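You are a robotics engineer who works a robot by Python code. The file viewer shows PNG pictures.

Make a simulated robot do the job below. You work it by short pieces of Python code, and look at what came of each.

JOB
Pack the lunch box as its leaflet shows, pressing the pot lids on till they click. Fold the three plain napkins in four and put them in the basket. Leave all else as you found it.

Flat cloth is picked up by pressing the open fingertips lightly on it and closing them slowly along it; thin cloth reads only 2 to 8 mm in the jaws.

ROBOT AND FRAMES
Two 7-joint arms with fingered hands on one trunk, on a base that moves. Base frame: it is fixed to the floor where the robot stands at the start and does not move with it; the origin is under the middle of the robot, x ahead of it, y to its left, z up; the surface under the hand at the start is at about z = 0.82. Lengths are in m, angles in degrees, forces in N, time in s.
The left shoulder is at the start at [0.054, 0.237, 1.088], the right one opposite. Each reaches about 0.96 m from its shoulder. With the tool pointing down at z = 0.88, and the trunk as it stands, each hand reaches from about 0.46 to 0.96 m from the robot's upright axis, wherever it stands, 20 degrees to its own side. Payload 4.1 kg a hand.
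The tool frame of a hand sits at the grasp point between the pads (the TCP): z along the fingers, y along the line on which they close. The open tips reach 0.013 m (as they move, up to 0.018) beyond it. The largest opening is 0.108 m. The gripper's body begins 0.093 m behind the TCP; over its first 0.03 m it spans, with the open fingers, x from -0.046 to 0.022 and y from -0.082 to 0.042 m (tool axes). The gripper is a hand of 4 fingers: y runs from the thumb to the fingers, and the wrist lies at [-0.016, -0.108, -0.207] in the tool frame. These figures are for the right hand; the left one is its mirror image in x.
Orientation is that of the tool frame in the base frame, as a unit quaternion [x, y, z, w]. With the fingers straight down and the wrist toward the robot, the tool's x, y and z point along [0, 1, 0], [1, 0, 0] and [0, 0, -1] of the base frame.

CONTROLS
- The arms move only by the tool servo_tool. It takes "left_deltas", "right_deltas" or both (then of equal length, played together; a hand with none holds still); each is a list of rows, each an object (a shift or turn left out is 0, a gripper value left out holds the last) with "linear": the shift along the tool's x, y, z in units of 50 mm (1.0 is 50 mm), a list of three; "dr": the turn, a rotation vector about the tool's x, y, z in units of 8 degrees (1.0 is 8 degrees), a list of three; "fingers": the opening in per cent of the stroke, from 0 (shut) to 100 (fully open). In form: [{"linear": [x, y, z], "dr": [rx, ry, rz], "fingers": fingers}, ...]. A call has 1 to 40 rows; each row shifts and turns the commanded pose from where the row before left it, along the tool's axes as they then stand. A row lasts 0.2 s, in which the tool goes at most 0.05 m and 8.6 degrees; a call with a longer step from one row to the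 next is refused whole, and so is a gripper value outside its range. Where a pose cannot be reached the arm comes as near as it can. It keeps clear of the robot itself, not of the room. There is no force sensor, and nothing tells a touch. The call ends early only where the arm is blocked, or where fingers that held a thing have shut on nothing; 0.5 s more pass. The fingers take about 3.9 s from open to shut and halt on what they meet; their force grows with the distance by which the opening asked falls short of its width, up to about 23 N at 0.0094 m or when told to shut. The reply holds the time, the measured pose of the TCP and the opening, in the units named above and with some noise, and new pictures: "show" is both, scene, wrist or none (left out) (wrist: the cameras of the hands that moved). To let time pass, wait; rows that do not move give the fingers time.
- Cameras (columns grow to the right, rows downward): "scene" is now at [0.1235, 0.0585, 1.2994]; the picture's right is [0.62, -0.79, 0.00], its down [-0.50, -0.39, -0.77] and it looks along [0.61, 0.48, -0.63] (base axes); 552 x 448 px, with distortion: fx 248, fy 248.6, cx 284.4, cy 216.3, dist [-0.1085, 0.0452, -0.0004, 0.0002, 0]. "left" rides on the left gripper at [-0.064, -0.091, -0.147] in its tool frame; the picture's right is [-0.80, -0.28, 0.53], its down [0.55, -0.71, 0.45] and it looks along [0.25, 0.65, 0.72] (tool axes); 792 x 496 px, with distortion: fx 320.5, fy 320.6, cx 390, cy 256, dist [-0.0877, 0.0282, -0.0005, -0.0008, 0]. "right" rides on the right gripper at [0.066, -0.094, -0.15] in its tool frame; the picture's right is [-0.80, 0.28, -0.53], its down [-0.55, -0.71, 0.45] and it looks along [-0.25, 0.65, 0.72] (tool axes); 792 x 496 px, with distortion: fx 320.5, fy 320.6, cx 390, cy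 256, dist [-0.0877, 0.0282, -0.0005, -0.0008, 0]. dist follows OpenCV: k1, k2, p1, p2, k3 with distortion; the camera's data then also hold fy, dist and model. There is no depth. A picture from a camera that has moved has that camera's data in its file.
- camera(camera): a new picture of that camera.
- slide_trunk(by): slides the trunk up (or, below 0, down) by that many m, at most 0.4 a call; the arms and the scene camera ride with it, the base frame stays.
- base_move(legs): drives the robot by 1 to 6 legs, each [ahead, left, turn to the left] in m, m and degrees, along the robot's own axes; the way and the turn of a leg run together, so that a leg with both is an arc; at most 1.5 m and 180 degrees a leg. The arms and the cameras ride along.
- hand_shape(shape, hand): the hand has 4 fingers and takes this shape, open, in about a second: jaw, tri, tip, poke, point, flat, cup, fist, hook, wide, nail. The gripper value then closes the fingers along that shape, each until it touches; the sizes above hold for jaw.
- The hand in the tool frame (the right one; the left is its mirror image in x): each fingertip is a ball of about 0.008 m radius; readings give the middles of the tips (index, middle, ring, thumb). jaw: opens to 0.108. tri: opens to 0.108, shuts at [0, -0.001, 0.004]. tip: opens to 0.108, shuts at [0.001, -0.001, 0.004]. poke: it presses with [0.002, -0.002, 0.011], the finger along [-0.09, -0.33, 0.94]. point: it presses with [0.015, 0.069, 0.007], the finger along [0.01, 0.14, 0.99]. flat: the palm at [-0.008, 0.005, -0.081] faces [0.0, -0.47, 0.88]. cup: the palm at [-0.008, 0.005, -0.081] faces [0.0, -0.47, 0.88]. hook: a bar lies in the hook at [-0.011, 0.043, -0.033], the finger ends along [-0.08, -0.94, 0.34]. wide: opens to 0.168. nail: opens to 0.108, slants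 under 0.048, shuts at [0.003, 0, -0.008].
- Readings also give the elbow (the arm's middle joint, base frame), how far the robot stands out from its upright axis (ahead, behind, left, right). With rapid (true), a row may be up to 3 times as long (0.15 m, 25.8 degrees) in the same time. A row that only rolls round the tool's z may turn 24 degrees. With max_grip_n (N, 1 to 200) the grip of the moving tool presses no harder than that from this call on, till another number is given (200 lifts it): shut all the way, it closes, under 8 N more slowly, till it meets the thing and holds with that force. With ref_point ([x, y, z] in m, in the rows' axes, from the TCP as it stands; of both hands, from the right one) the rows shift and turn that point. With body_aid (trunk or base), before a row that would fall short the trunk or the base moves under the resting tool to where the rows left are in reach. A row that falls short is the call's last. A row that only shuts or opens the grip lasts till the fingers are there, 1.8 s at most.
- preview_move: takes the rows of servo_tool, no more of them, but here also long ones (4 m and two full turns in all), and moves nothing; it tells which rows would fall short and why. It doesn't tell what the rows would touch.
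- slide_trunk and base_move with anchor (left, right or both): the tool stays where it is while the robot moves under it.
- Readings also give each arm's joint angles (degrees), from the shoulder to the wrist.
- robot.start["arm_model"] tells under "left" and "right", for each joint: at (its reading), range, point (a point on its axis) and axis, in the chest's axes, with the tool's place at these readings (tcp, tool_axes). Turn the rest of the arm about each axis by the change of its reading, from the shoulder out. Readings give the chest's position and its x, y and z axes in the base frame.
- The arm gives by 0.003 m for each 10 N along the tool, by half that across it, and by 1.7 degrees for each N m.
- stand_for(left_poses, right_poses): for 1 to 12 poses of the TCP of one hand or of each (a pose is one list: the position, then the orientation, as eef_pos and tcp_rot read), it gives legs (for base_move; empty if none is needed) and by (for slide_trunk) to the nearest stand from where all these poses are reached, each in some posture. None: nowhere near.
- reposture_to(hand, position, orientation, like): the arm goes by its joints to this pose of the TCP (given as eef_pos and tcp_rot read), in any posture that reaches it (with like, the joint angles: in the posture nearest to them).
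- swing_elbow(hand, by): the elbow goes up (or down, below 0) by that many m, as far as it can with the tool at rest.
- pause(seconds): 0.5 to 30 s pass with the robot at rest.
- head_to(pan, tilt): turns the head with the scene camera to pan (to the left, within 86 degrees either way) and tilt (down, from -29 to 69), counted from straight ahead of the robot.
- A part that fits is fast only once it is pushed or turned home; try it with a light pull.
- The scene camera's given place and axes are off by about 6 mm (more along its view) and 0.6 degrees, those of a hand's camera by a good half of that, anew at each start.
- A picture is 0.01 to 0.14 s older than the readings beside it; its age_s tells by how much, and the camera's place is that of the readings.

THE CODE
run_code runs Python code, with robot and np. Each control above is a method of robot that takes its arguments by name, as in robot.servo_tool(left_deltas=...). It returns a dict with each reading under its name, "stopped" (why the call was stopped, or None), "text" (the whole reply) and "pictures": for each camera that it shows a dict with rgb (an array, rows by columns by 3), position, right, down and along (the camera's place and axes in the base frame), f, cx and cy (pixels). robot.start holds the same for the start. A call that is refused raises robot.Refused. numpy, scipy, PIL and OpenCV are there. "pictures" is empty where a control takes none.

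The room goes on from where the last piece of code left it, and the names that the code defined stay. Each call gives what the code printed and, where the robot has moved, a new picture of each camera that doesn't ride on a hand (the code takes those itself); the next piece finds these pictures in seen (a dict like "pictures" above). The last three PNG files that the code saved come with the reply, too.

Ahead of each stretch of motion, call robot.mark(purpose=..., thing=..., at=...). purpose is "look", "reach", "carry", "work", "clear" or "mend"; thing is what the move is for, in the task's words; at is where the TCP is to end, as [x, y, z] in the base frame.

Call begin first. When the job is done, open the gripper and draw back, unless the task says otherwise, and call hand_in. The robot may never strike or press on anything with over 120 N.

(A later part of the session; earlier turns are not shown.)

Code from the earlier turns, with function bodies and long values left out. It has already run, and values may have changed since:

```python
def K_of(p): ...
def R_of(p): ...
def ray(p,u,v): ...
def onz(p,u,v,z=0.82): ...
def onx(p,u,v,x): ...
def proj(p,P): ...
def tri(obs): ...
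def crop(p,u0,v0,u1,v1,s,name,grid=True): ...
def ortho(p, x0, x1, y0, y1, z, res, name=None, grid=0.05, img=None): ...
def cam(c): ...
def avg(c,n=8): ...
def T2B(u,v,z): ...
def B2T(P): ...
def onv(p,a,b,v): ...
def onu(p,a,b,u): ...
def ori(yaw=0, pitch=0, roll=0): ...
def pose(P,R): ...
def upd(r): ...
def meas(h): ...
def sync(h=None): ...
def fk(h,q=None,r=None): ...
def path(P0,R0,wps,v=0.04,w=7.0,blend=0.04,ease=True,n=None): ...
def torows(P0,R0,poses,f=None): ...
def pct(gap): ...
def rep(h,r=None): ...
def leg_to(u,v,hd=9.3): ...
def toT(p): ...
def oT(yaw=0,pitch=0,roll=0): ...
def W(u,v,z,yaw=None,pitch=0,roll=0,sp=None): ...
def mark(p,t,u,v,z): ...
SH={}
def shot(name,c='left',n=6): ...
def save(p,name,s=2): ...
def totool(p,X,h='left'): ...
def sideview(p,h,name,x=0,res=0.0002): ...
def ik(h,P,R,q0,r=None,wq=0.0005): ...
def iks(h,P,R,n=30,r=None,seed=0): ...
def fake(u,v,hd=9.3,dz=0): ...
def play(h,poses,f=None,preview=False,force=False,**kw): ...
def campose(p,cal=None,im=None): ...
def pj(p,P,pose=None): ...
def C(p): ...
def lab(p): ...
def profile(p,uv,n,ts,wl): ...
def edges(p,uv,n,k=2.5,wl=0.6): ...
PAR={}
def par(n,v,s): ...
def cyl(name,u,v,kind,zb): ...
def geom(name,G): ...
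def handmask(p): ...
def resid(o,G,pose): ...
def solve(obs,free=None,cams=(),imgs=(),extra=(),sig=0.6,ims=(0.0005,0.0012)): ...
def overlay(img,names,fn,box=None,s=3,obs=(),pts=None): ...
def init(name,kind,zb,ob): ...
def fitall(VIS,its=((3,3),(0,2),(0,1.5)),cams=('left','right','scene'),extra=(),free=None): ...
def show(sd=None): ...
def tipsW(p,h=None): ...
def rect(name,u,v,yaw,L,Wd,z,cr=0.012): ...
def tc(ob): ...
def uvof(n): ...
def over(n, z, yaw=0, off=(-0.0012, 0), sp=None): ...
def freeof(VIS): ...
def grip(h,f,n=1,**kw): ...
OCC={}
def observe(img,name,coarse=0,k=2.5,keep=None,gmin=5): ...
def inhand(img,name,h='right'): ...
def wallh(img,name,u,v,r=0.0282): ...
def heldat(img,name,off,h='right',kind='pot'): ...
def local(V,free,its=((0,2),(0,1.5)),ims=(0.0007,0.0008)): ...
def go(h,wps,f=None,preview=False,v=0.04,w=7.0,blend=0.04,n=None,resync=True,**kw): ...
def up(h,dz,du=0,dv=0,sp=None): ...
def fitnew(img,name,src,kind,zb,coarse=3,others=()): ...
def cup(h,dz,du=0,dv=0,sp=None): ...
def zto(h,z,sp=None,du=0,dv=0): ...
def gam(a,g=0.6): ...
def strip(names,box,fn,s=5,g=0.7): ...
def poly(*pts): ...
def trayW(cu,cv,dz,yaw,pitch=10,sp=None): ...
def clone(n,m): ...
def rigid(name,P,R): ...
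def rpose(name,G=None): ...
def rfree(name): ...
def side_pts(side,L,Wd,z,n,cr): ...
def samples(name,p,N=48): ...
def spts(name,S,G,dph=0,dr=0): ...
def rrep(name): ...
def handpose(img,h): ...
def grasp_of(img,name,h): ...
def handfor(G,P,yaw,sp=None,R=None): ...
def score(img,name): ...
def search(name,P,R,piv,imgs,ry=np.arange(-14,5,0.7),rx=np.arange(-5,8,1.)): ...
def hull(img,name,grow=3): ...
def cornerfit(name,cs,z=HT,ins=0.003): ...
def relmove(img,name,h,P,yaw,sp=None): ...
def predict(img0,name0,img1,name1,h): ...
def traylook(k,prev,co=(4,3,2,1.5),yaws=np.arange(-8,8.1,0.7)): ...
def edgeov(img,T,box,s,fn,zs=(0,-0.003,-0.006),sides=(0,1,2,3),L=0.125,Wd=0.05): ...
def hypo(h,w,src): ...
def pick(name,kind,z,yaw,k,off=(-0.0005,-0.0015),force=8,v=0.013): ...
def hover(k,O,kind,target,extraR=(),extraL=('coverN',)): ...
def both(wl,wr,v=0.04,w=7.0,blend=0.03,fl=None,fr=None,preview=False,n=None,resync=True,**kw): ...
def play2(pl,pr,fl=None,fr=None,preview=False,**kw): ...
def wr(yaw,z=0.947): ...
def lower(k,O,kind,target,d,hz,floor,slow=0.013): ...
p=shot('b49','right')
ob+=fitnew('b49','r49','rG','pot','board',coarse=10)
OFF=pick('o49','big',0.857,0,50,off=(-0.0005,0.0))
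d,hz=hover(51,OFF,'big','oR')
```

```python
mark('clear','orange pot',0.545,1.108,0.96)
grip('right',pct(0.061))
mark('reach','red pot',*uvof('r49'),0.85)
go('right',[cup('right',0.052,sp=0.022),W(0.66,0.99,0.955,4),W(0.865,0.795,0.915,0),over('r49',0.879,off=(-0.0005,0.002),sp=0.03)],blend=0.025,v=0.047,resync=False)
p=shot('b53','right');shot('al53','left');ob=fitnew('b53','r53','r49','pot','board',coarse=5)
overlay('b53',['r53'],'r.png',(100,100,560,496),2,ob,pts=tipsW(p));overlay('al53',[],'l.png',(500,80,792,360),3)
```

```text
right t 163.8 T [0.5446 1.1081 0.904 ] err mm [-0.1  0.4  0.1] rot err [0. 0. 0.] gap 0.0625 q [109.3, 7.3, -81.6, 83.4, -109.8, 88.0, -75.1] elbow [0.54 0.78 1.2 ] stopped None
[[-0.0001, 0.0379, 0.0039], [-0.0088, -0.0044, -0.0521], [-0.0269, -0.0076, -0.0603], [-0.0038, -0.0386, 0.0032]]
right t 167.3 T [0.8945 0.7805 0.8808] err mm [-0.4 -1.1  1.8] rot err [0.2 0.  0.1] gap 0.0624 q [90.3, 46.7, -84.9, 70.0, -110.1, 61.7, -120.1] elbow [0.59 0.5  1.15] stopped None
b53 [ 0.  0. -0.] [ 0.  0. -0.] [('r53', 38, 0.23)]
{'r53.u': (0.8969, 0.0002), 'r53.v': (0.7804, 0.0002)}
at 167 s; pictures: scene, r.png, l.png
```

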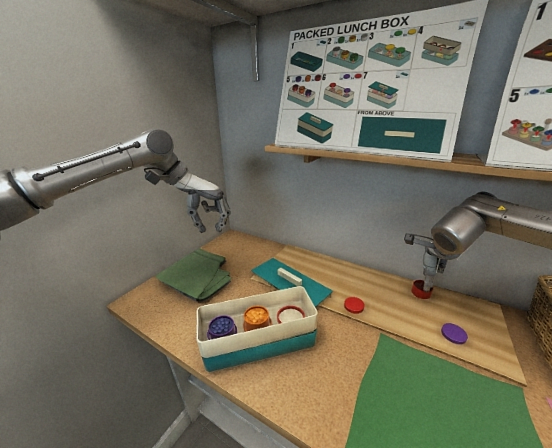

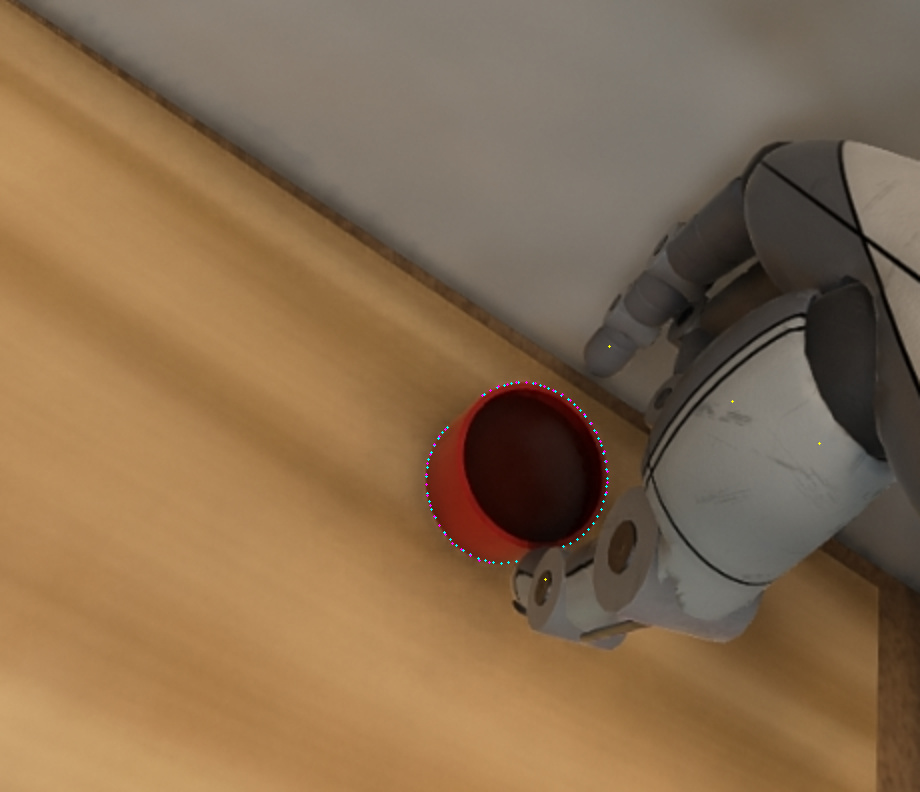

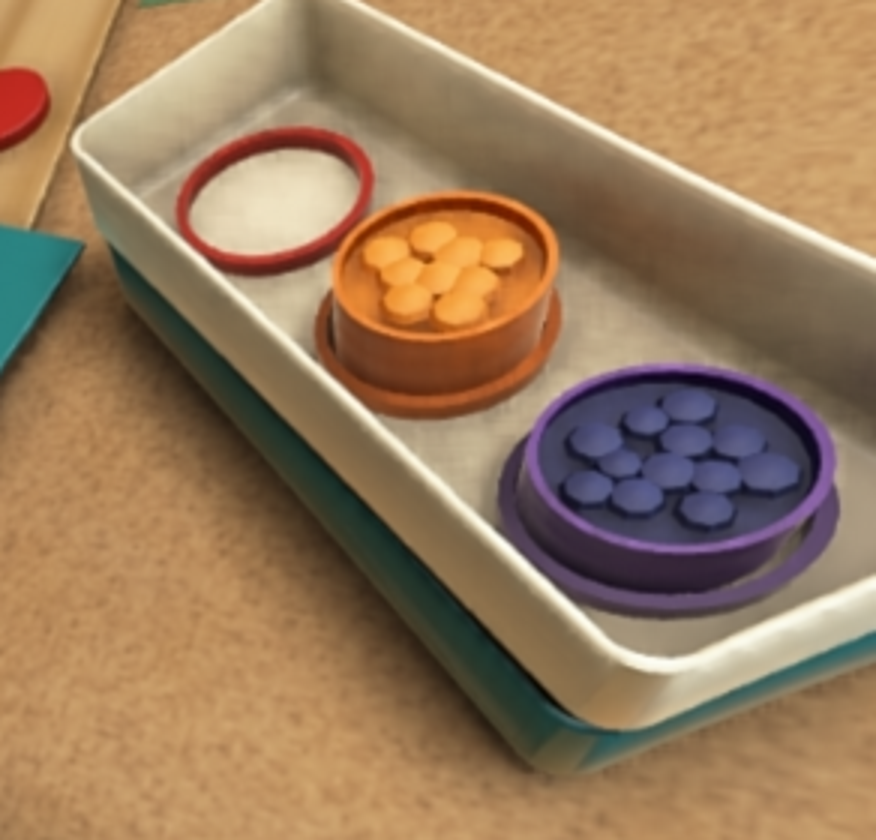

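```python
OFF=pick('r53','pot',0.8495,0,54,off=(-0.0005,-0.0005))
mark('carry','red pot',*uvof('rR'),0.897)
go('right',[cup('right',0.05,sp=0.018),W(0.76,0.89,0.955,2),W(0.63,1.02,0.96,3),over('rR',0.949,3,off=OFF[:2],sp=0.025)],v=0.036,blend=0.025,resync=False)
d,hz=hover(55,OFF,'pot','rR')
```

```text
right t 168.4 T [0.8974 0.7806 0.8488] err mm [-0.  -0.2 -0.7] rot err [-0.3 -0.  -0.2] gap 0.0624 q [88.3, 45.2, -85.9, 68.9, -112.2, 59.9, -118.6] elbow [0.6  0.5  1.14] stopped None
right t 169.9 T [0.8971 0.7809 0.8492] err mm [-0.3  0.  -0.3] rot err [-0.3 -0.2 -0.2] gap 0.0462 q [88.3, 45.2, -85.9, 68.9, -112.2, 59.9, -118.6] elbow [0.6  0.5  1.14] stopped None
[[-0.0003, 0.0287, 0.0052], [-0.0084, -0.0039, -0.0568], [-0.0273, -0.0074, -0.0653], [-0.0026, -0.0336, 0.0028]]
b54 [ 0. -0.  0.] [-0. -0.  0.] [('h54', 25, 0.24)]
{'h54.u': (0.8955, 0.0002), 'h54.v': (0.7812, 0.0002)}
in hand [ 0.0005 -0.0016  0.0237]
right t 173.6 T [0.602  1.0524 0.9467] err mm [ 0.6  2.2 -2.3] rot err [-0.1 -0.2 -0.2] gap 0.0455 q [109.4, 18.2, -80.9, 87.3, -107.7, 88.1, -80.3] elbow [0.56 0.71 1.23] stopped None
[0.6004 1.0528 0.923 ]
b55 [-0.5 -1.8  0.4] [-0.03 -0.   -0.02] [('rR', 42, 0.15), ('h55', 25, 0.17)]
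al55 [-0.7 -0.6  1.4] [-0.03  0.05  0.01] [('rR', 64, 0.27), ('h55', 48, 0.22), ('coverN', 59, 0.14)]
{'h55.u': (0.5999, 0.0002), 'h55.v': (1.0505, 0.0002), 'h55z': (0.9227, 0.0004)}
d [-0.0002  0.0001]
at 174 s; pictures: scene, c.png
```

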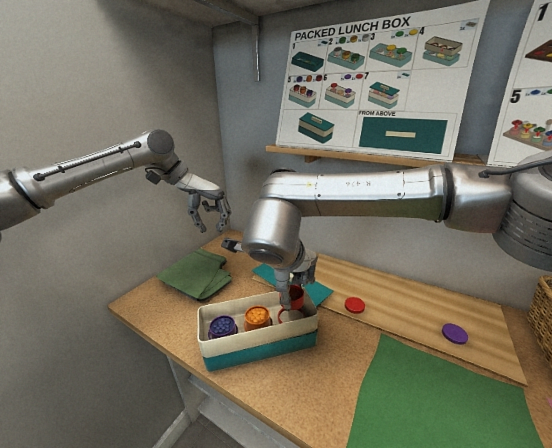

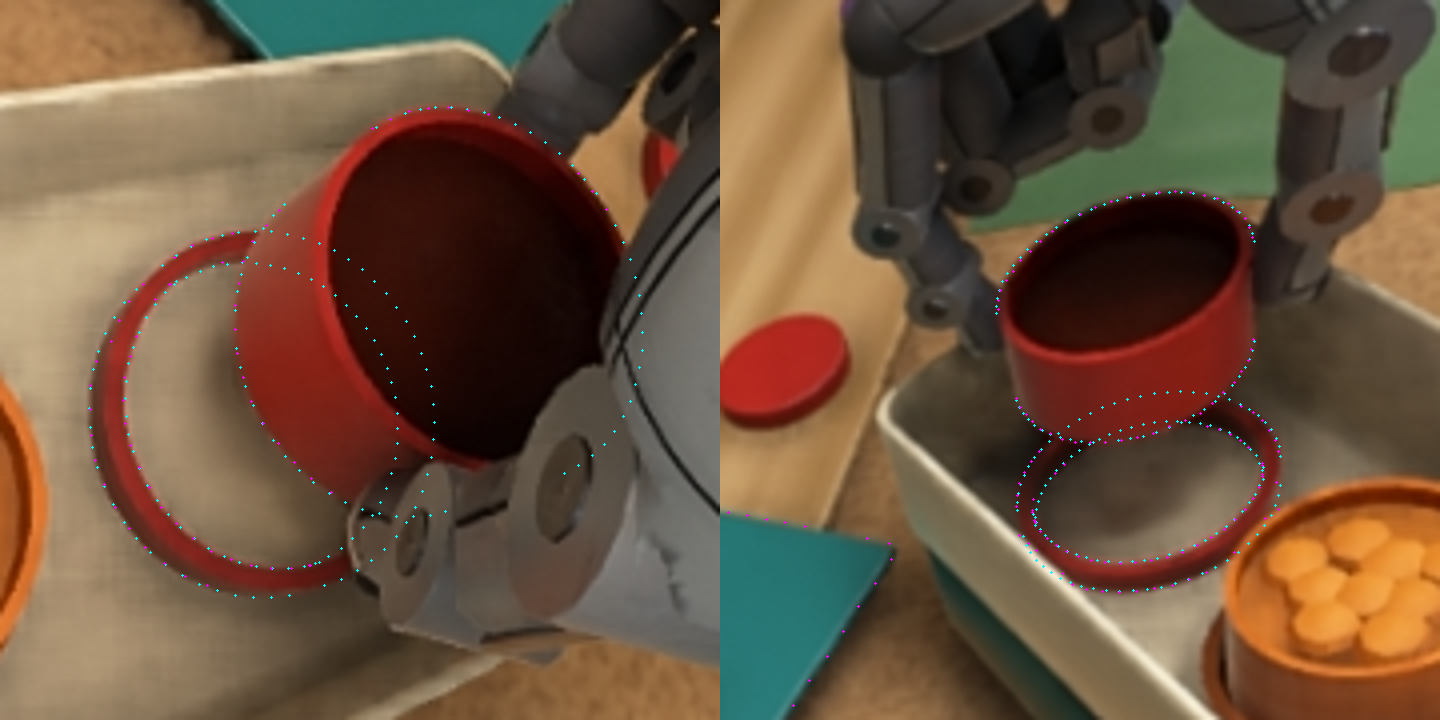

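```python
lower(56,OFF,'pot','rR',d,hz,PAR['tf2'])
```

```text
right t 175.3 T [0.6015 1.0523 0.8966] err mm [-0.4 -0.2  0.8] rot err [0. 0. 0.] gap 0.0459 q [106.0, 16.1, -84.0, 88.0, -111.3, 85.8, -77.0] elbow [0.57 0.72 1.2 ] stopped None
held at [0.5999 1.0526 0.8729] target [0.5997 1.0507] 0.8725759253750704
at 175 s; pictures: scene, c.png
```

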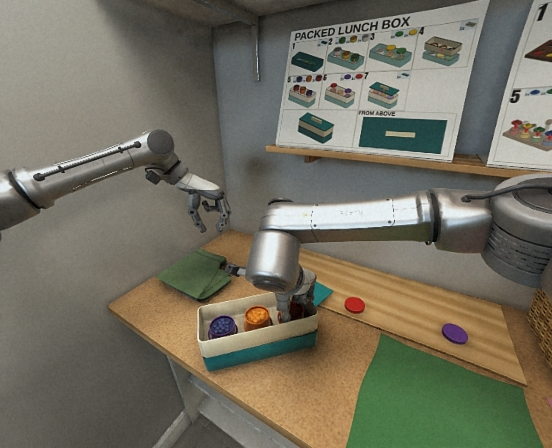

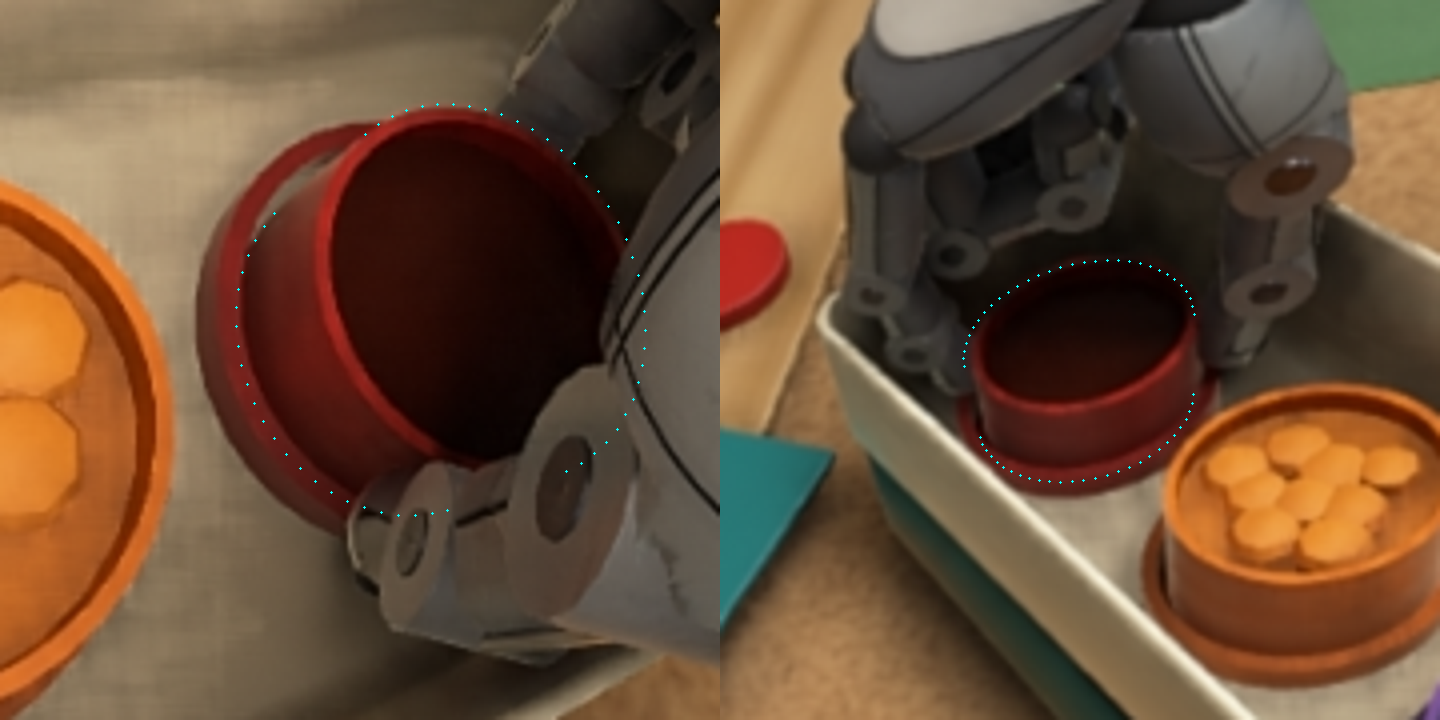

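```python
mark('clear','red pot',0.6015,1.052,0.95)
grip('right',pct(0.061))
mark('reach','purple lid',*uvof('plidN'),0.841)
go('right',[cup('right',0.056,sp=0.022),W(0.66,0.94,0.95,2),W(0.755,0.73,0.895,0),over('plidN',0.864,off=(-0.0005,-0.001),sp=0.03)],blend=0.025,v=0.047,resync=False)
p=shot('b57','right');shot('al57','left');ob=fitnew('b57','pl57','plidN','lid','board',coarse=6)
overlay('b57',['pl57'],'r.png',(100,100,560,496),2,ob,pts=tipsW(p))
par('rimz2',0.9001,0.001);par('rimzo',0.9086,0.001)
cyl('prim',*uvof('pR'),'rim','rimz2');cyl('rrim',*uvof('rR'),'rim','rimz2');cyl('orim',*uvof('oR'),'rim','rimzo')
SH['al57']['im']=SH['a37']['im'].copy();OCC['al57']=[]
ob=local({'al57':['prim','rrim','orim','coverN','rlidN'],'b51':['prim','oR'],'b52':['prim'],'b55':['orim','rR'],'b56':['orim']},[n+k for n in('prim','rrim','orim') for k in('.u','.v')]+['rimz2','rimzo'],its=((2,2),(0,1.5)))
overlay('al57',['prim','rrim','orim'],'l.png',(500,80,792,360),3,ob)
```

```text
right t 176.8 T [0.6014 1.0526 0.8958] err mm [-0.4  0.1 -0. ] rot err [-0.   0.2 -0. ] gap 0.066 q [106.0, 16.0, -84.0, 88.0, -111.3, 85.8, -77.0] elbow [0.57 0.72 1.2 ] stopped None
[[0.0002, 0.039, 0.0057], [-0.0086, -0.0047, -0.0514], [-0.0268, -0.0079, -0.0601], [-0.0043, -0.039, 0.0029]]
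right t 180.0 T [0.7737 0.7014 0.8645] err mm [-0.  -1.5  0.5] rot err [-0.3 -0.   0.2] gap 0.0657 q [89.1, 64.5, -87.3, 102.7, -117.2, 65.1, -103.7] elbow [0.54 0.39 1.18] stopped None
b57 [ 0.  0. -0.] [ 0.  0. -0.] [('pl57', 36, 0.18)]
{'pl57.u': (0.7723, 0.0001), 'pl57.v': (0.702, 0.0002)}
al57 [ 0.2 -1.2  0.7] [0.   0.04 0.06] [('prim', 94, 0.16), ('rrim', 78, 0.39), ('orim', 78, 0.21), ('coverN', 61, 0.21), ('rlidN', 48, 0.11)]
b51 [ 0.1 -1.   0.7] [-0.03 -0.01 -0.  ] [('prim', 92, 0.13), ('oR', 42, 0.28)]
b52 [ 0.4 -1.2  0.1] [-0.01 -0.01 -0.  ] [('prim', 95, 0.2)]
b55 [ 0.2 -1.7 -0.8] [-0.03  0.01 -0.04] [('orim', 92, 0.2), ('rR', 43, 0.4)]
b56 [-0.7 -0.3 -0.8] [-0.    0.01 -0.  ] [('orim', 40, 0.42)]
{'prim.u': (0.4883, 0.0001), 'prim.v': (1.1584, 0.0002), 'rrim.u': (0.6001, 0.0002), 'rrim.v': (1.0512, 0.0003), 'orim.u': (0.5432, 0.0001), 'orim.v': (1.1052, 0.0002), 'rimz2': (0.9, 0.0003), 'rimzo': (0.9069, 0.0003)}
at 180 s; pictures: scene, r.png, l.png
```

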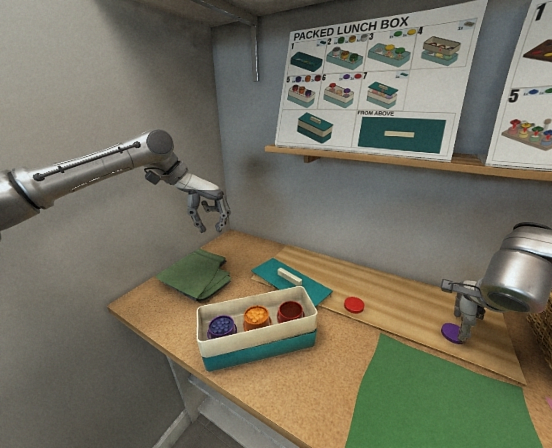

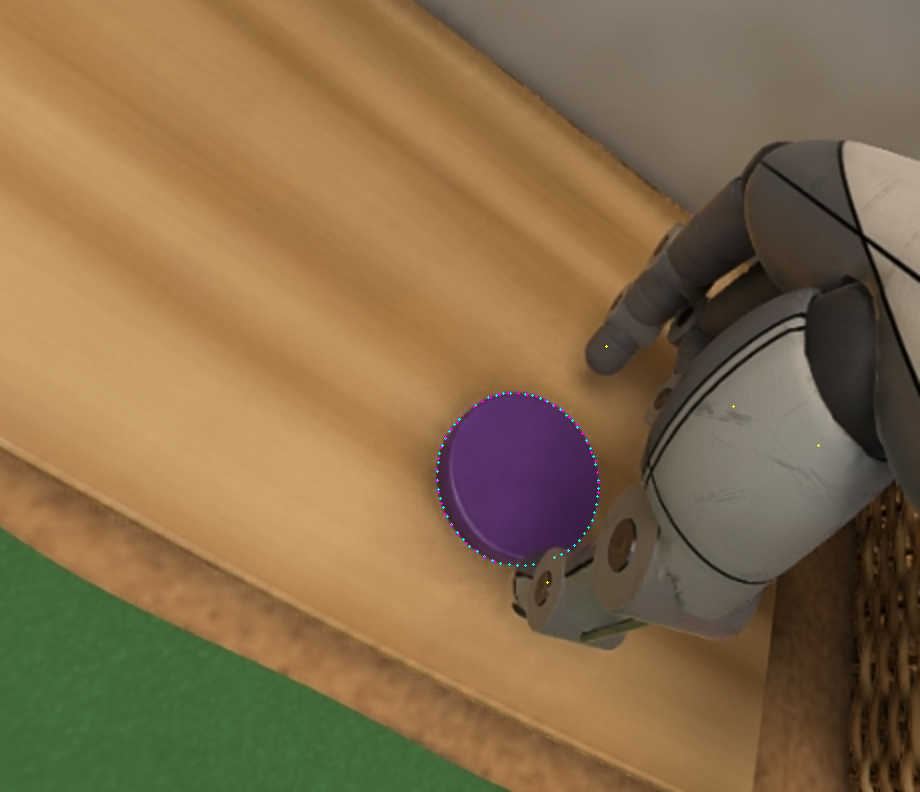

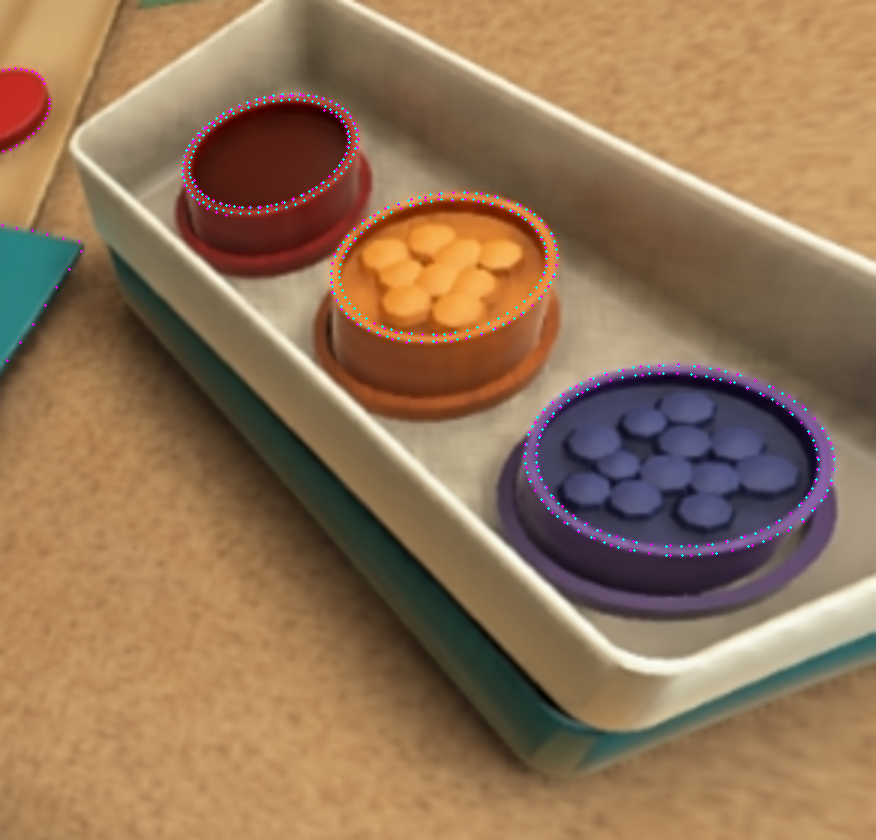

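```python
OFF=pick('pl57','lid',0.8408,0,58,off=(-0.001,-0.001),v=0.010)
mark('carry','purple lid',*uvof('prim'),0.916)
go('right',[cup('right',0.045,sp=0.016),W(0.68,0.90,0.955,4),W(0.53,1.125,0.955,9),over('prim',0.941,9,off=OFF[:2],sp=0.03)],v=0.047,blend=0.02,resync=False)
d,hz=hover(59,OFF,'lid','prim')
```

```text
right t 181.2 T [0.7732 0.7041 0.8415] err mm [-0.1  1.1  0.7] rot err [ 0.1  0.2 -0.3] gap 0.0657 q [87.2, 63.2, -87.7, 102.3, -119.4, 64.3, -101.6] elbow [0.55 0.39 1.16] stopped None
right t 182.9 T [0.7732 0.704  0.8415] err mm [-0.1  1.   0.7] rot err [ 0.1  0.2 -0.3] gap 0.0467 q [87.2, 63.2, -87.7, 102.3, -119.4, 64.3, -101.6] elbow [0.55 0.39 1.16] stopped None
[[0.0001, 0.0278, 0.0038], [-0.0091, -0.004, -0.0574], [-0.0271, -0.0076, -0.0648], [-0.0026, -0.0342, 0.0028]]
b58 [ 0. -0. -0.] [0. 0. 0.] [('h58', 28, 0.12)]
{'h58.u': (0.7705, 0.0002), 'h58.v': (0.7023, 0.0002)}
in hand [-0.0017 -0.0027  0.016 ]
right t 187.1 T [0.4916 1.1622 0.9433] err mm [0.9 1.7 2.3] rot err [ 0.3 -0.1 -0.2] gap 0.0464 q [111.9, -0.3, -73.2, 76.9, -111.1, 93.4, -79.3] elbow [0.51 0.82 1.2 ] stopped None
[0.4893 1.1602 0.9273]
b59 [ 0.3 -0.9 -0. ] [-0.02  0.   -0.01] [('prim', 30, 0.16), ('h59', 27, 0.28)]
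al59 [-0.5 -0.8  0.2] [0.01 0.01 0.04] [('prim', 36, 0.13), ('h59', 36, 0.33), ('coverN', 61, 0.17)]
{'h59.u': (0.4896, 0.0002), 'h59.v': (1.1597, 0.0002), 'h59z': (0.9271, 0.0004)}
d [-0.0013 -0.0013]
at 187 s; pictures: scene, c.png
```

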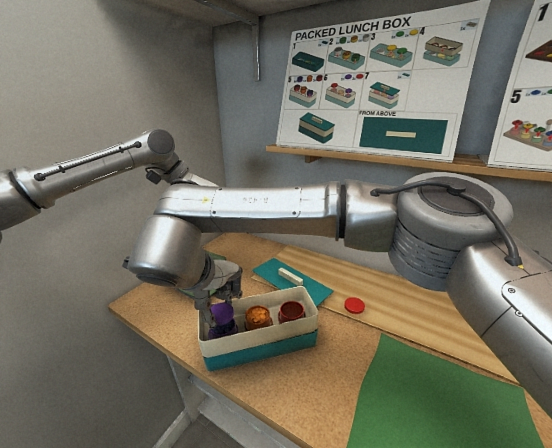

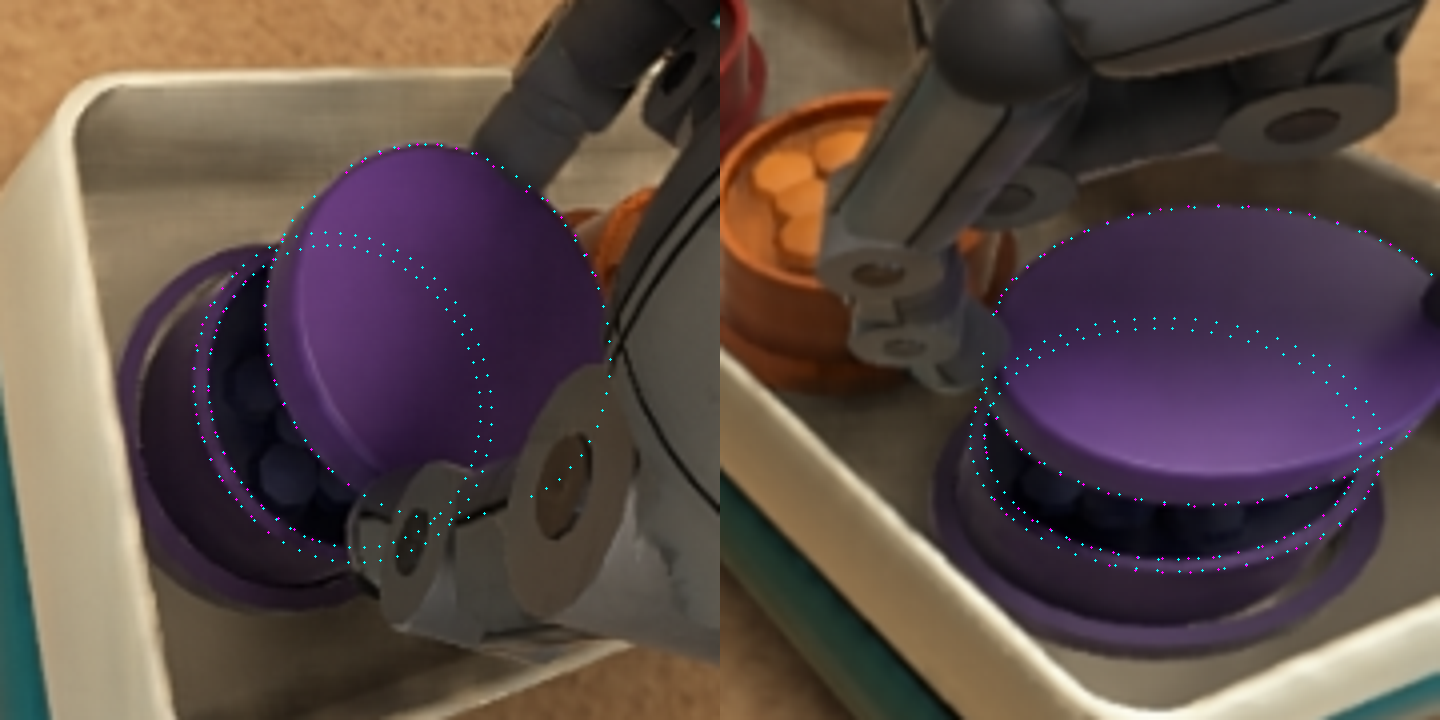

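```python
go('right',[up('right',-0.012,d[0],d[1],sp=0.012),up('right',0.9003-0.0005-hz,d[0],d[1],sp=0.007)],blend=0.003,max_grip_n=12)
shot('b60','right');shot('al60','left')
mark('work','purple lid',*uvof('prim'),0.914)
r=go('right',[cup('right',-0.009)],v=0.003,resync=False);print(r['right_fingertips'])
shot('b61','right');shot('al61','left')
strip(['al60','al61'],(655,175,792,295),'c.png',6);strip(['b60','b61'],(300,270,430,410),'d.png')
```

```text
right t 188.6 T [0.4905 1.1611 0.9181] err mm [0.2 0.1 2.1] rot err [0.2 0.1 0. ] gap 0.0445 q [110.1, -1.2, -75.2, 77.6, -112.5, 92.1, -77.5] elbow [0.51 0.82 1.19] stopped None
right t 189.9 T [0.4908 1.1616 0.9149] err mm [0.5 0.6 7.9] rot err [ 0.3  0.1 -0.2] gap 0.0461 q [110.8, -1.2, -76.5, 77.3, -111.5, 90.6, -77.0] elbow [0.51 0.83 1.19] stopped None
[[0.0004, 0.0269, 0.004], [-0.0094, -0.0019, -0.0644], [-0.0274, -0.0034, -0.0703], [-0.0031, -0.0352, 0.0028]]
at 190 s; pictures: scene, c.png, d.png
```

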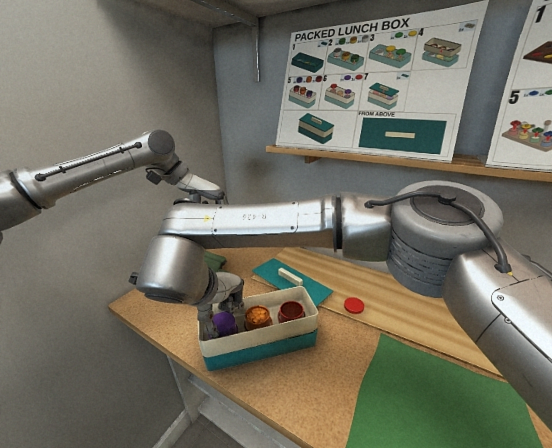

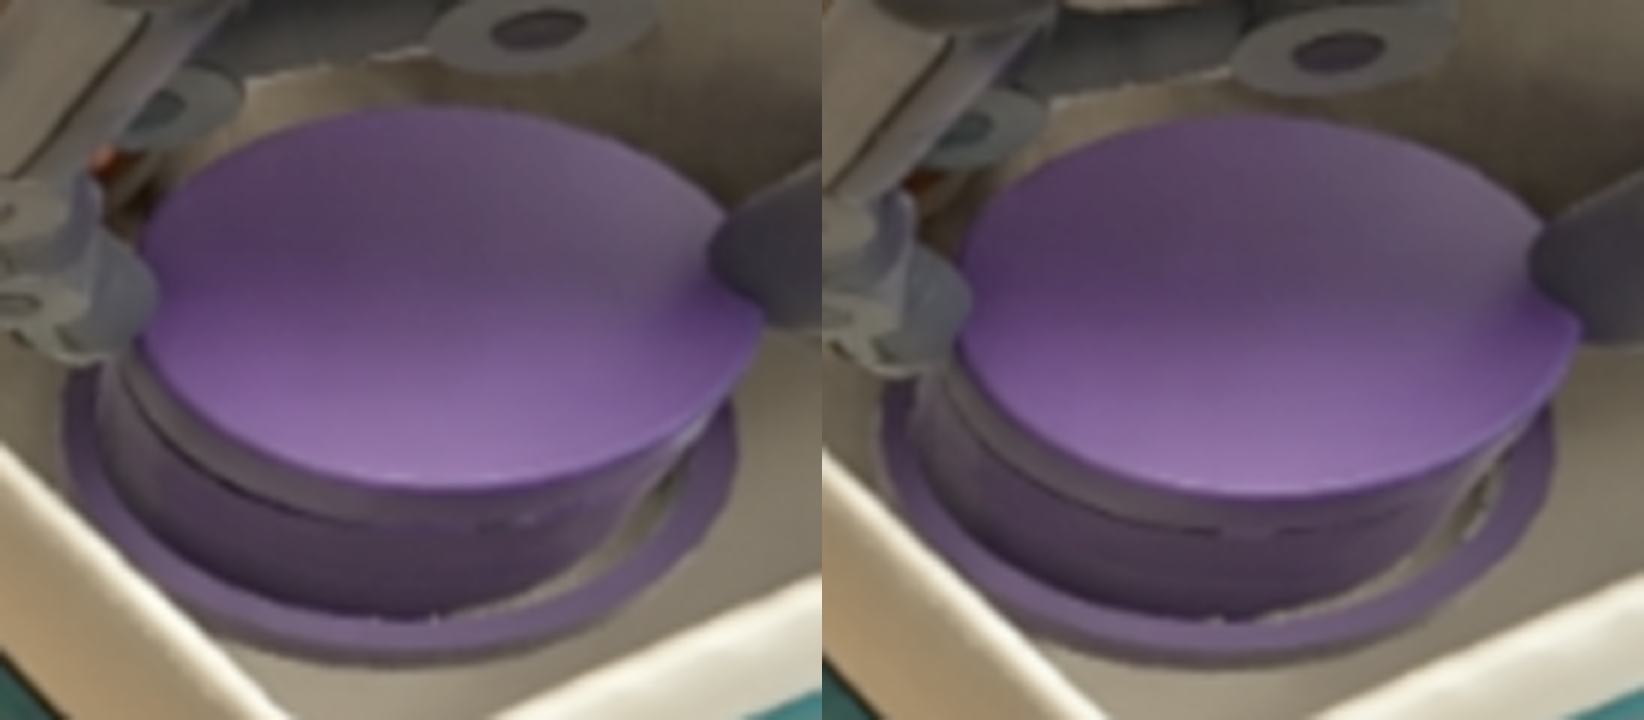

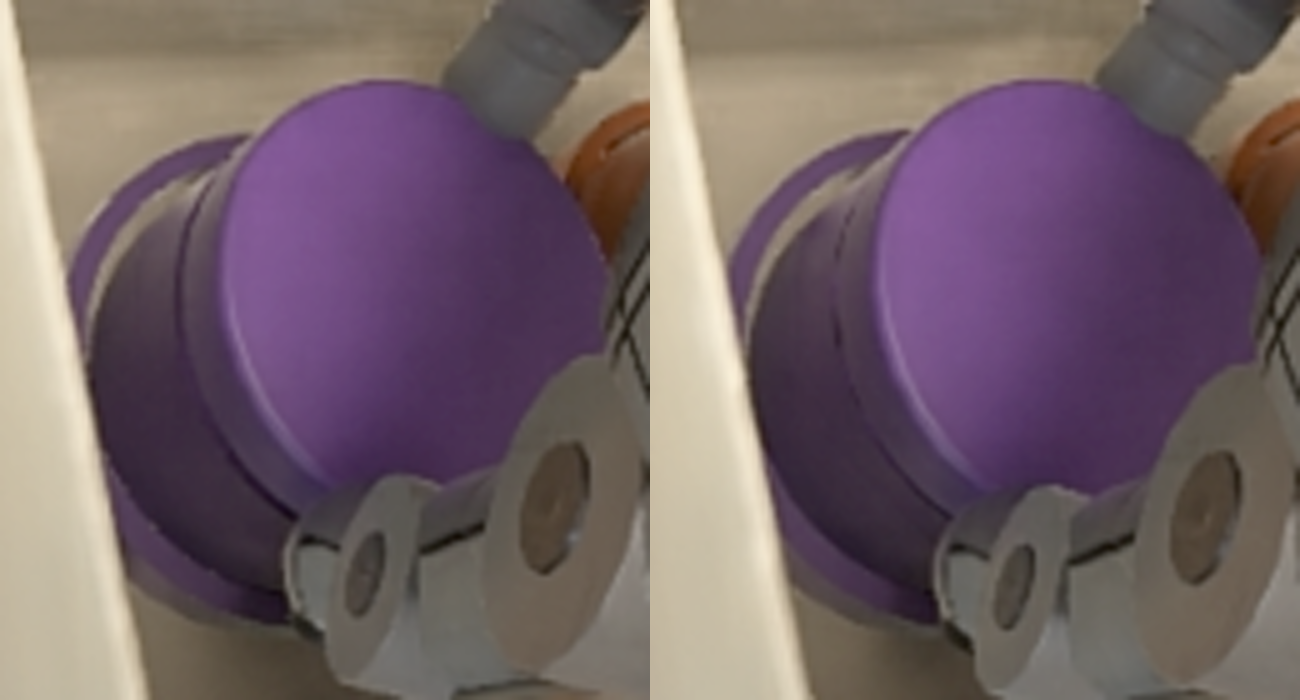

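```python
mark('work','purple lid: light pull check',0.4908,1.1616,0.9205)
go('right',[zto('right',0.9205)],v=0.005,resync=False)
shot('b62','right'); shot('al62','left')
rep()
strip(['al61','al62'],(655,175,792,295),'s1.png',4)
strip(['b61','b62'],(300,270,430,410),'s2.png',4)
```

```text
right t 191.2 T [0.4902 1.1607 0.9202] err mm [-0.  -0.2 -0.3] rot err [0.1 0.1 0. ] gap 0.0453 q [111.4, -0.8, -76.2, 77.7, -110.9, 91.0, -77.1] elbow [0.51 0.82 1.2 ] stopped None
Traceback (most recent call last):
  File "code83", line 4, in <module>
    rep()
    ~~~^^
TypeError: rep() missing 1 required positional argument: 'h'
at 191 s; pictures: scene
```

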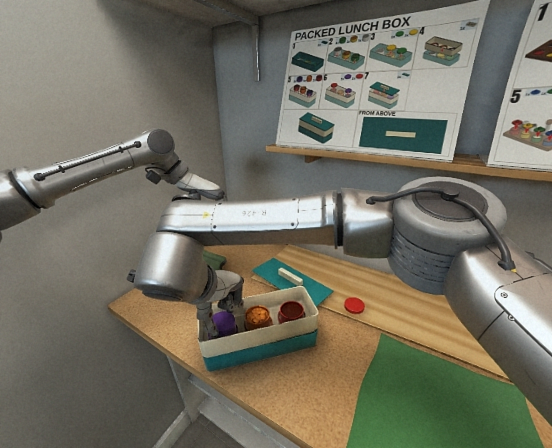

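```python
print(sorted(SH.keys())[-30:])
strip(['al61','al62'],(655,175,792,295),'s1.png',4)
strip(['b61','b62'],(300,270,430,410),'s2.png',4)
```

```text
['b58', 'b59', 'b6', 'b60', 'b61', 'b62', 'b7', 'b8', 'b9', 'bt32', 'bt33', 'bt34', 'bt35', 'bt36', 's10', 's11', 's12', 's13', 's3', 's4', 's5', 's6', 's7', 's8', 's9', 'st32', 'st33', 'st34', 'st35', 'st36']
at 191 s; pictures: s1.png, s2.png
```

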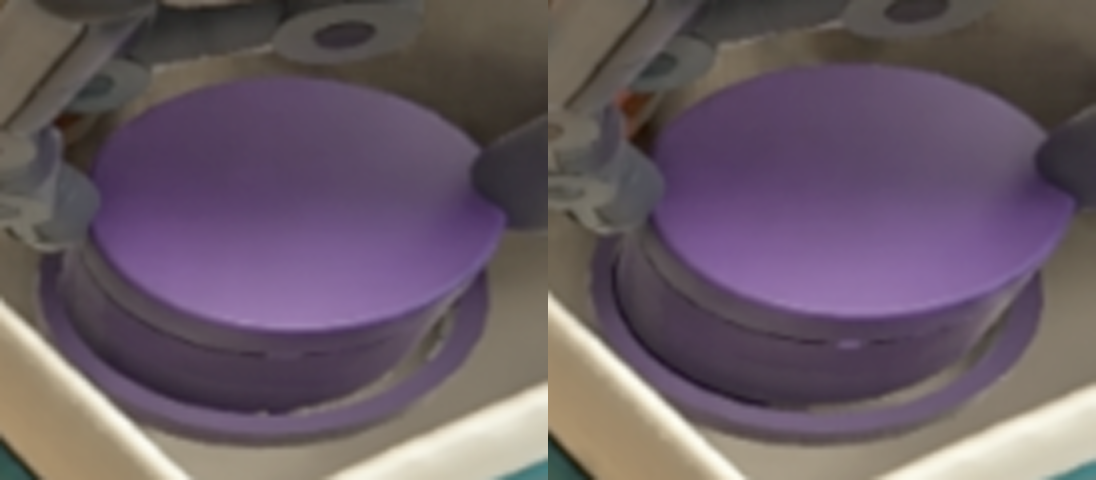

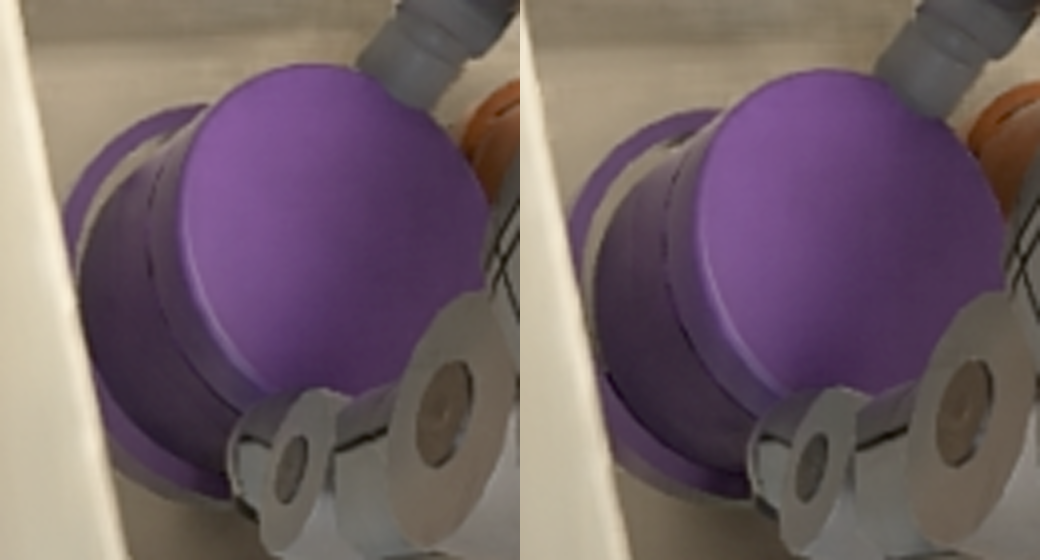

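```python
import inspect
print(PAR.get('rlidN'), PAR.get('rrim'))
mark('clear','purple lid',0.4908,1.1616,0.975)
go('right',[zto('right',0.9155)],v=0.005,resync=False)
grip('right',pct(0.061))
```

```text
None None
right t 191.9 T [0.4907 1.1612 0.9168] err mm [0.4 0.2 1.3] rot err [0.1 0.1 0. ] gap 0.0453 q [111.2, -1.1, -76.5, 77.5, -111.2, 90.8, -77.1] elbow [0.51 0.83 1.19] stopped None
right t 193.4 T [0.4906 1.1616 0.9151] err mm [ 0.3  0.6 -0.4] rot err [0.1 0.1 0. ] gap 0.0629 q [111.1, -1.2, -76.6, 77.5, -111.2, 90.7, -77.0] elbow [0.51 0.83 1.19] stopped None
[[0.0004, 0.0385, 0.0044], [-0.009, -0.0052, -0.0532], [-0.0272, -0.0086, -0.0606], [-0.0034, -0.0389, 0.0027]]
at 193 s; pictures: scene
```

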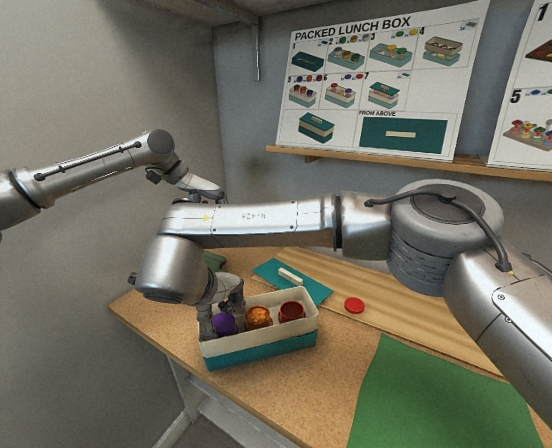

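```python
print(type(PAR), list(PAR.keys())[:200])
print(uvof('rlidN'), uvof('rrim'))
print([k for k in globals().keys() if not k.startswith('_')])
```

```text
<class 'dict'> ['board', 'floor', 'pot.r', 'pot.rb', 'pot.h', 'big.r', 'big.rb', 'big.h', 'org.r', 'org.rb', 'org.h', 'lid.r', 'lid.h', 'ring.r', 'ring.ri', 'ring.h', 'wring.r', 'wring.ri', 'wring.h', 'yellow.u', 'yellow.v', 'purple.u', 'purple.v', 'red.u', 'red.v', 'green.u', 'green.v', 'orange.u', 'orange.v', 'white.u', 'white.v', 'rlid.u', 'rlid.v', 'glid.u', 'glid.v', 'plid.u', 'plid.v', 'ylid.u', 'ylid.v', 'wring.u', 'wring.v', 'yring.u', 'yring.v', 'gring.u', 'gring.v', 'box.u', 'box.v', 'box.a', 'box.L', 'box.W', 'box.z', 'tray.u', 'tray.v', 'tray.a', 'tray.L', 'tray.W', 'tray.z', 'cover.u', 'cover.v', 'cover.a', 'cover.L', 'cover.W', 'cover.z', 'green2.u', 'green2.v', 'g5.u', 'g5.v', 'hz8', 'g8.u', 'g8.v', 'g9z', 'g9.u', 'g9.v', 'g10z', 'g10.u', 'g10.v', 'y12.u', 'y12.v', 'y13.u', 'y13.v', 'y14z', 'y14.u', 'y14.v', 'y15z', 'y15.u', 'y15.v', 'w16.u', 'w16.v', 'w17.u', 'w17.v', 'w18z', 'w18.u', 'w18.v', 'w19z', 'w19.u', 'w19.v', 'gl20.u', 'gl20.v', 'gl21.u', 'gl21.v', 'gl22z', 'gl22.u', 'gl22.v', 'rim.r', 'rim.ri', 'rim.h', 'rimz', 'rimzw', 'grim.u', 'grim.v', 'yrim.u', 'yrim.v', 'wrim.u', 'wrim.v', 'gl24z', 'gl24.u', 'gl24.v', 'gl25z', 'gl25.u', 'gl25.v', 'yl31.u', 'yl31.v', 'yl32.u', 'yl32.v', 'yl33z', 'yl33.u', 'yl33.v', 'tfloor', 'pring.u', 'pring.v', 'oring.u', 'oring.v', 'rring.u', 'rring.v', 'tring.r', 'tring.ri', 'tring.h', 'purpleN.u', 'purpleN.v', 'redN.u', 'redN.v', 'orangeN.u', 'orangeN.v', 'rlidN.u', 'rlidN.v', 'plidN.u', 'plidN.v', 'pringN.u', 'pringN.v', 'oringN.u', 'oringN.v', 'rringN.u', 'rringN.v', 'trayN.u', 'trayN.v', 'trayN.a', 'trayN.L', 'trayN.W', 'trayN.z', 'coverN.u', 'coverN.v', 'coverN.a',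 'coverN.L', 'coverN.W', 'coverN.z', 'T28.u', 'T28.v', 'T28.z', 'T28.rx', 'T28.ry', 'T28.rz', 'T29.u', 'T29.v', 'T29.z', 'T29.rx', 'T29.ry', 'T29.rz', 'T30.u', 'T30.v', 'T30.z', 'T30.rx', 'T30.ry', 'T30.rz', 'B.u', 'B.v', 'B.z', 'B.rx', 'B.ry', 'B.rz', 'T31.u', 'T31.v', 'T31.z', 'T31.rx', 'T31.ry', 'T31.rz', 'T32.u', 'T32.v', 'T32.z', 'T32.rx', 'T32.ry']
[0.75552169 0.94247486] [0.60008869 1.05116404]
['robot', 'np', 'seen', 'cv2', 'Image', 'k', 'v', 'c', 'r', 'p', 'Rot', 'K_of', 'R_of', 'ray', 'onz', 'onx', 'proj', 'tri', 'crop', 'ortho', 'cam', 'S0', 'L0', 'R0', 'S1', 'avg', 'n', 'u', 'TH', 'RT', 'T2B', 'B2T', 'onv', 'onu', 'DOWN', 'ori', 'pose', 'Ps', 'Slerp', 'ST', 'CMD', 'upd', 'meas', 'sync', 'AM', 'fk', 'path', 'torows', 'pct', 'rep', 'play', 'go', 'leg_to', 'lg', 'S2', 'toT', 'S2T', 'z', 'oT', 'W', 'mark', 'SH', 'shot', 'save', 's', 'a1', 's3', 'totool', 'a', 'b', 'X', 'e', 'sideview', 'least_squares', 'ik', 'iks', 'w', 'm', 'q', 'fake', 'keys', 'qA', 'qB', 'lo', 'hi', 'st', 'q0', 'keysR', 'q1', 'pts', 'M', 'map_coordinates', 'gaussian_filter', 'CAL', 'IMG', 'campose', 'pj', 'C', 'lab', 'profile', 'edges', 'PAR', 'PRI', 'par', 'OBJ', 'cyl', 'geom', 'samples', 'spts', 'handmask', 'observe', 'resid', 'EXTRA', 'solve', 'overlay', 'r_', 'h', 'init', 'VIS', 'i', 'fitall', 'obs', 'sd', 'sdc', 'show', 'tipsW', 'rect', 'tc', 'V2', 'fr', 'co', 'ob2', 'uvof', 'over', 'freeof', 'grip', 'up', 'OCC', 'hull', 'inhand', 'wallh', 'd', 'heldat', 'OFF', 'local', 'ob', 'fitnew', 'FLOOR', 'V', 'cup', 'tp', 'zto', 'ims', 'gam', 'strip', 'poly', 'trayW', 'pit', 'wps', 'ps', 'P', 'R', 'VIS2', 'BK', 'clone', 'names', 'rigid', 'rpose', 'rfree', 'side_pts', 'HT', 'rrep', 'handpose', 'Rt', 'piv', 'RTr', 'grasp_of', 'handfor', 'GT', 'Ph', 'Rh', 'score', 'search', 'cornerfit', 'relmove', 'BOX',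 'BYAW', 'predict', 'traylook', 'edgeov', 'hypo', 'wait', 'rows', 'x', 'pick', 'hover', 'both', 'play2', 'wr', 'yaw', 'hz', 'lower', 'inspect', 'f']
at 193 s; pictures: none, as the robot has not moved
```

```python
mark('reach','red lid',0.7555,0.9425,0.864)
go('right',[up('right',0.05,sp=0.025),W(0.73,0.975,0.955,1),W(0.7545,0.9415,0.90,0),W(0.7545,0.9415,0.864,0,sp=0.025)],blend=0.025)
shot('b63','right')
fitnew('b63','rl63','rlidN','lid','board')
print(uvof('rl63'))
```

```text
right t 196.7 T [0.7542 0.9402 0.8642] err mm [-0.3 -1.3  0.2] rot err [-0.2  0.1  0.4] gap 0.0629 q [94.5, 31.6, -83.5, 83.3, -117.8, 77.0, -94.0] elbow [0.6  0.6  1.16] stopped None
b63 [ 0.  0. -0.] [0. 0. 0.] [('rl63', 38, 0.06)]
{'rl63.u': (0.7538, 0.0001), 'rl63.v': (0.9424, 0.0001)}
[0.75383283 0.94240496]
at 197 s; pictures: scene
```

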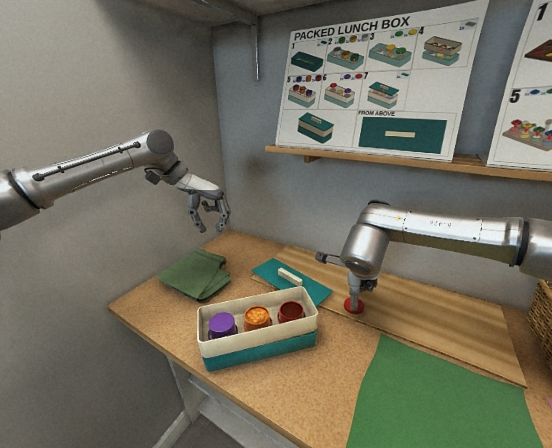

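```python
OFF=pick('rl63','lid',0.8408,0,64,off=(-0.001,-0.001),v=0.010)
print(OFF)
```

```text
right t 197.8 T [0.7546 0.9436 0.841 ] err mm [-0.2  0.2  0.2] rot err [ 0.  -0.2 -0.4] gap 0.063 q [93.0, 30.1, -84.6, 82.7, -120.0, 76.0, -91.9] elbow [0.6  0.61 1.14] stopped None
right t 199.5 T [0.7547 0.944  0.8416] err mm [-0.2  0.5  0.8] rot err [ 0.  -0.2 -0.2] gap 0.0454 q [93.1, 30.1, -84.6, 82.6, -119.9, 76.0, -92.0] elbow [0.6  0.61 1.14] stopped None
[[-0.0001, 0.0288, 0.0053], [-0.0088, -0.0036, -0.0575], [-0.0271, -0.0074, -0.0655], [-0.0029, -0.0333, 0.0034]]
b64 [ 0. -0. -0.] [ 0.  0. -0.] [('h64', 29, 0.09)]
{'h64.u': (0.7521, 0.0002), 'h64.v': (0.9439, 0.0002)}
in hand [-0.0001 -0.0026  0.0161]
[-7.96972506e-05 -2.59730311e-03  1.60920411e-02]
at 200 s; pictures: scene
```

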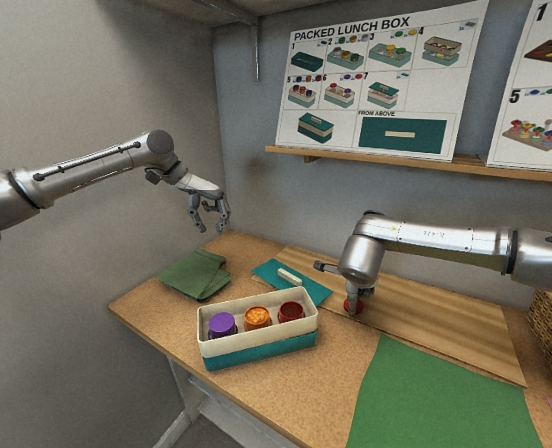

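```python
w=over('rrim',0.941,3,off=OFF[:2],sp=0.02)
mark('carry','red lid',0.602,1.051,0.941)
go('right',[up('right',0.015,sp=0.012),up('right',0.07),W(0.69,0.99,0.957,1),over('rrim',0.957,3,off=OFF[:2]),w],blend=0.025)
d,hz=hover(65,OFF,'lid','rrim')
print(d,hz)
```

```text
right t 202.0 T [0.6029 1.0516 0.9408] err mm [ 0.2  0.2 -0.2] rot err [-0.1  0.4 -0.2] gap 0.0456 q [106.2, 17.9, -77.8, 87.5, -110.6, 90.6, -81.2] elbow [0.57 0.71 1.21] stopped None
[0.6002 1.0514 0.9247]
b65 [ 0.4 -1.  -0. ] [-0.02 -0.   -0.01] [('rrim', 33, 0.17), ('h65', 29, 0.18)]
al65 [ 0.3 -0.   1.2] [ 0.02 -0.06 -0.01] [('rrim', 37, 0.35), ('h65', 41, 0.58), ('coverN', 60, 0.17)]
{'h65.u': (0.601, 0.0003), 'h65.v': (1.0503, 0.0003), 'h65z': (0.9241, 0.0004)}
d [-0.0009  0.0008]
[-0.00094124  0.0008234 ] 0.9240769111276306
at 202 s; pictures: scene, c.png
```

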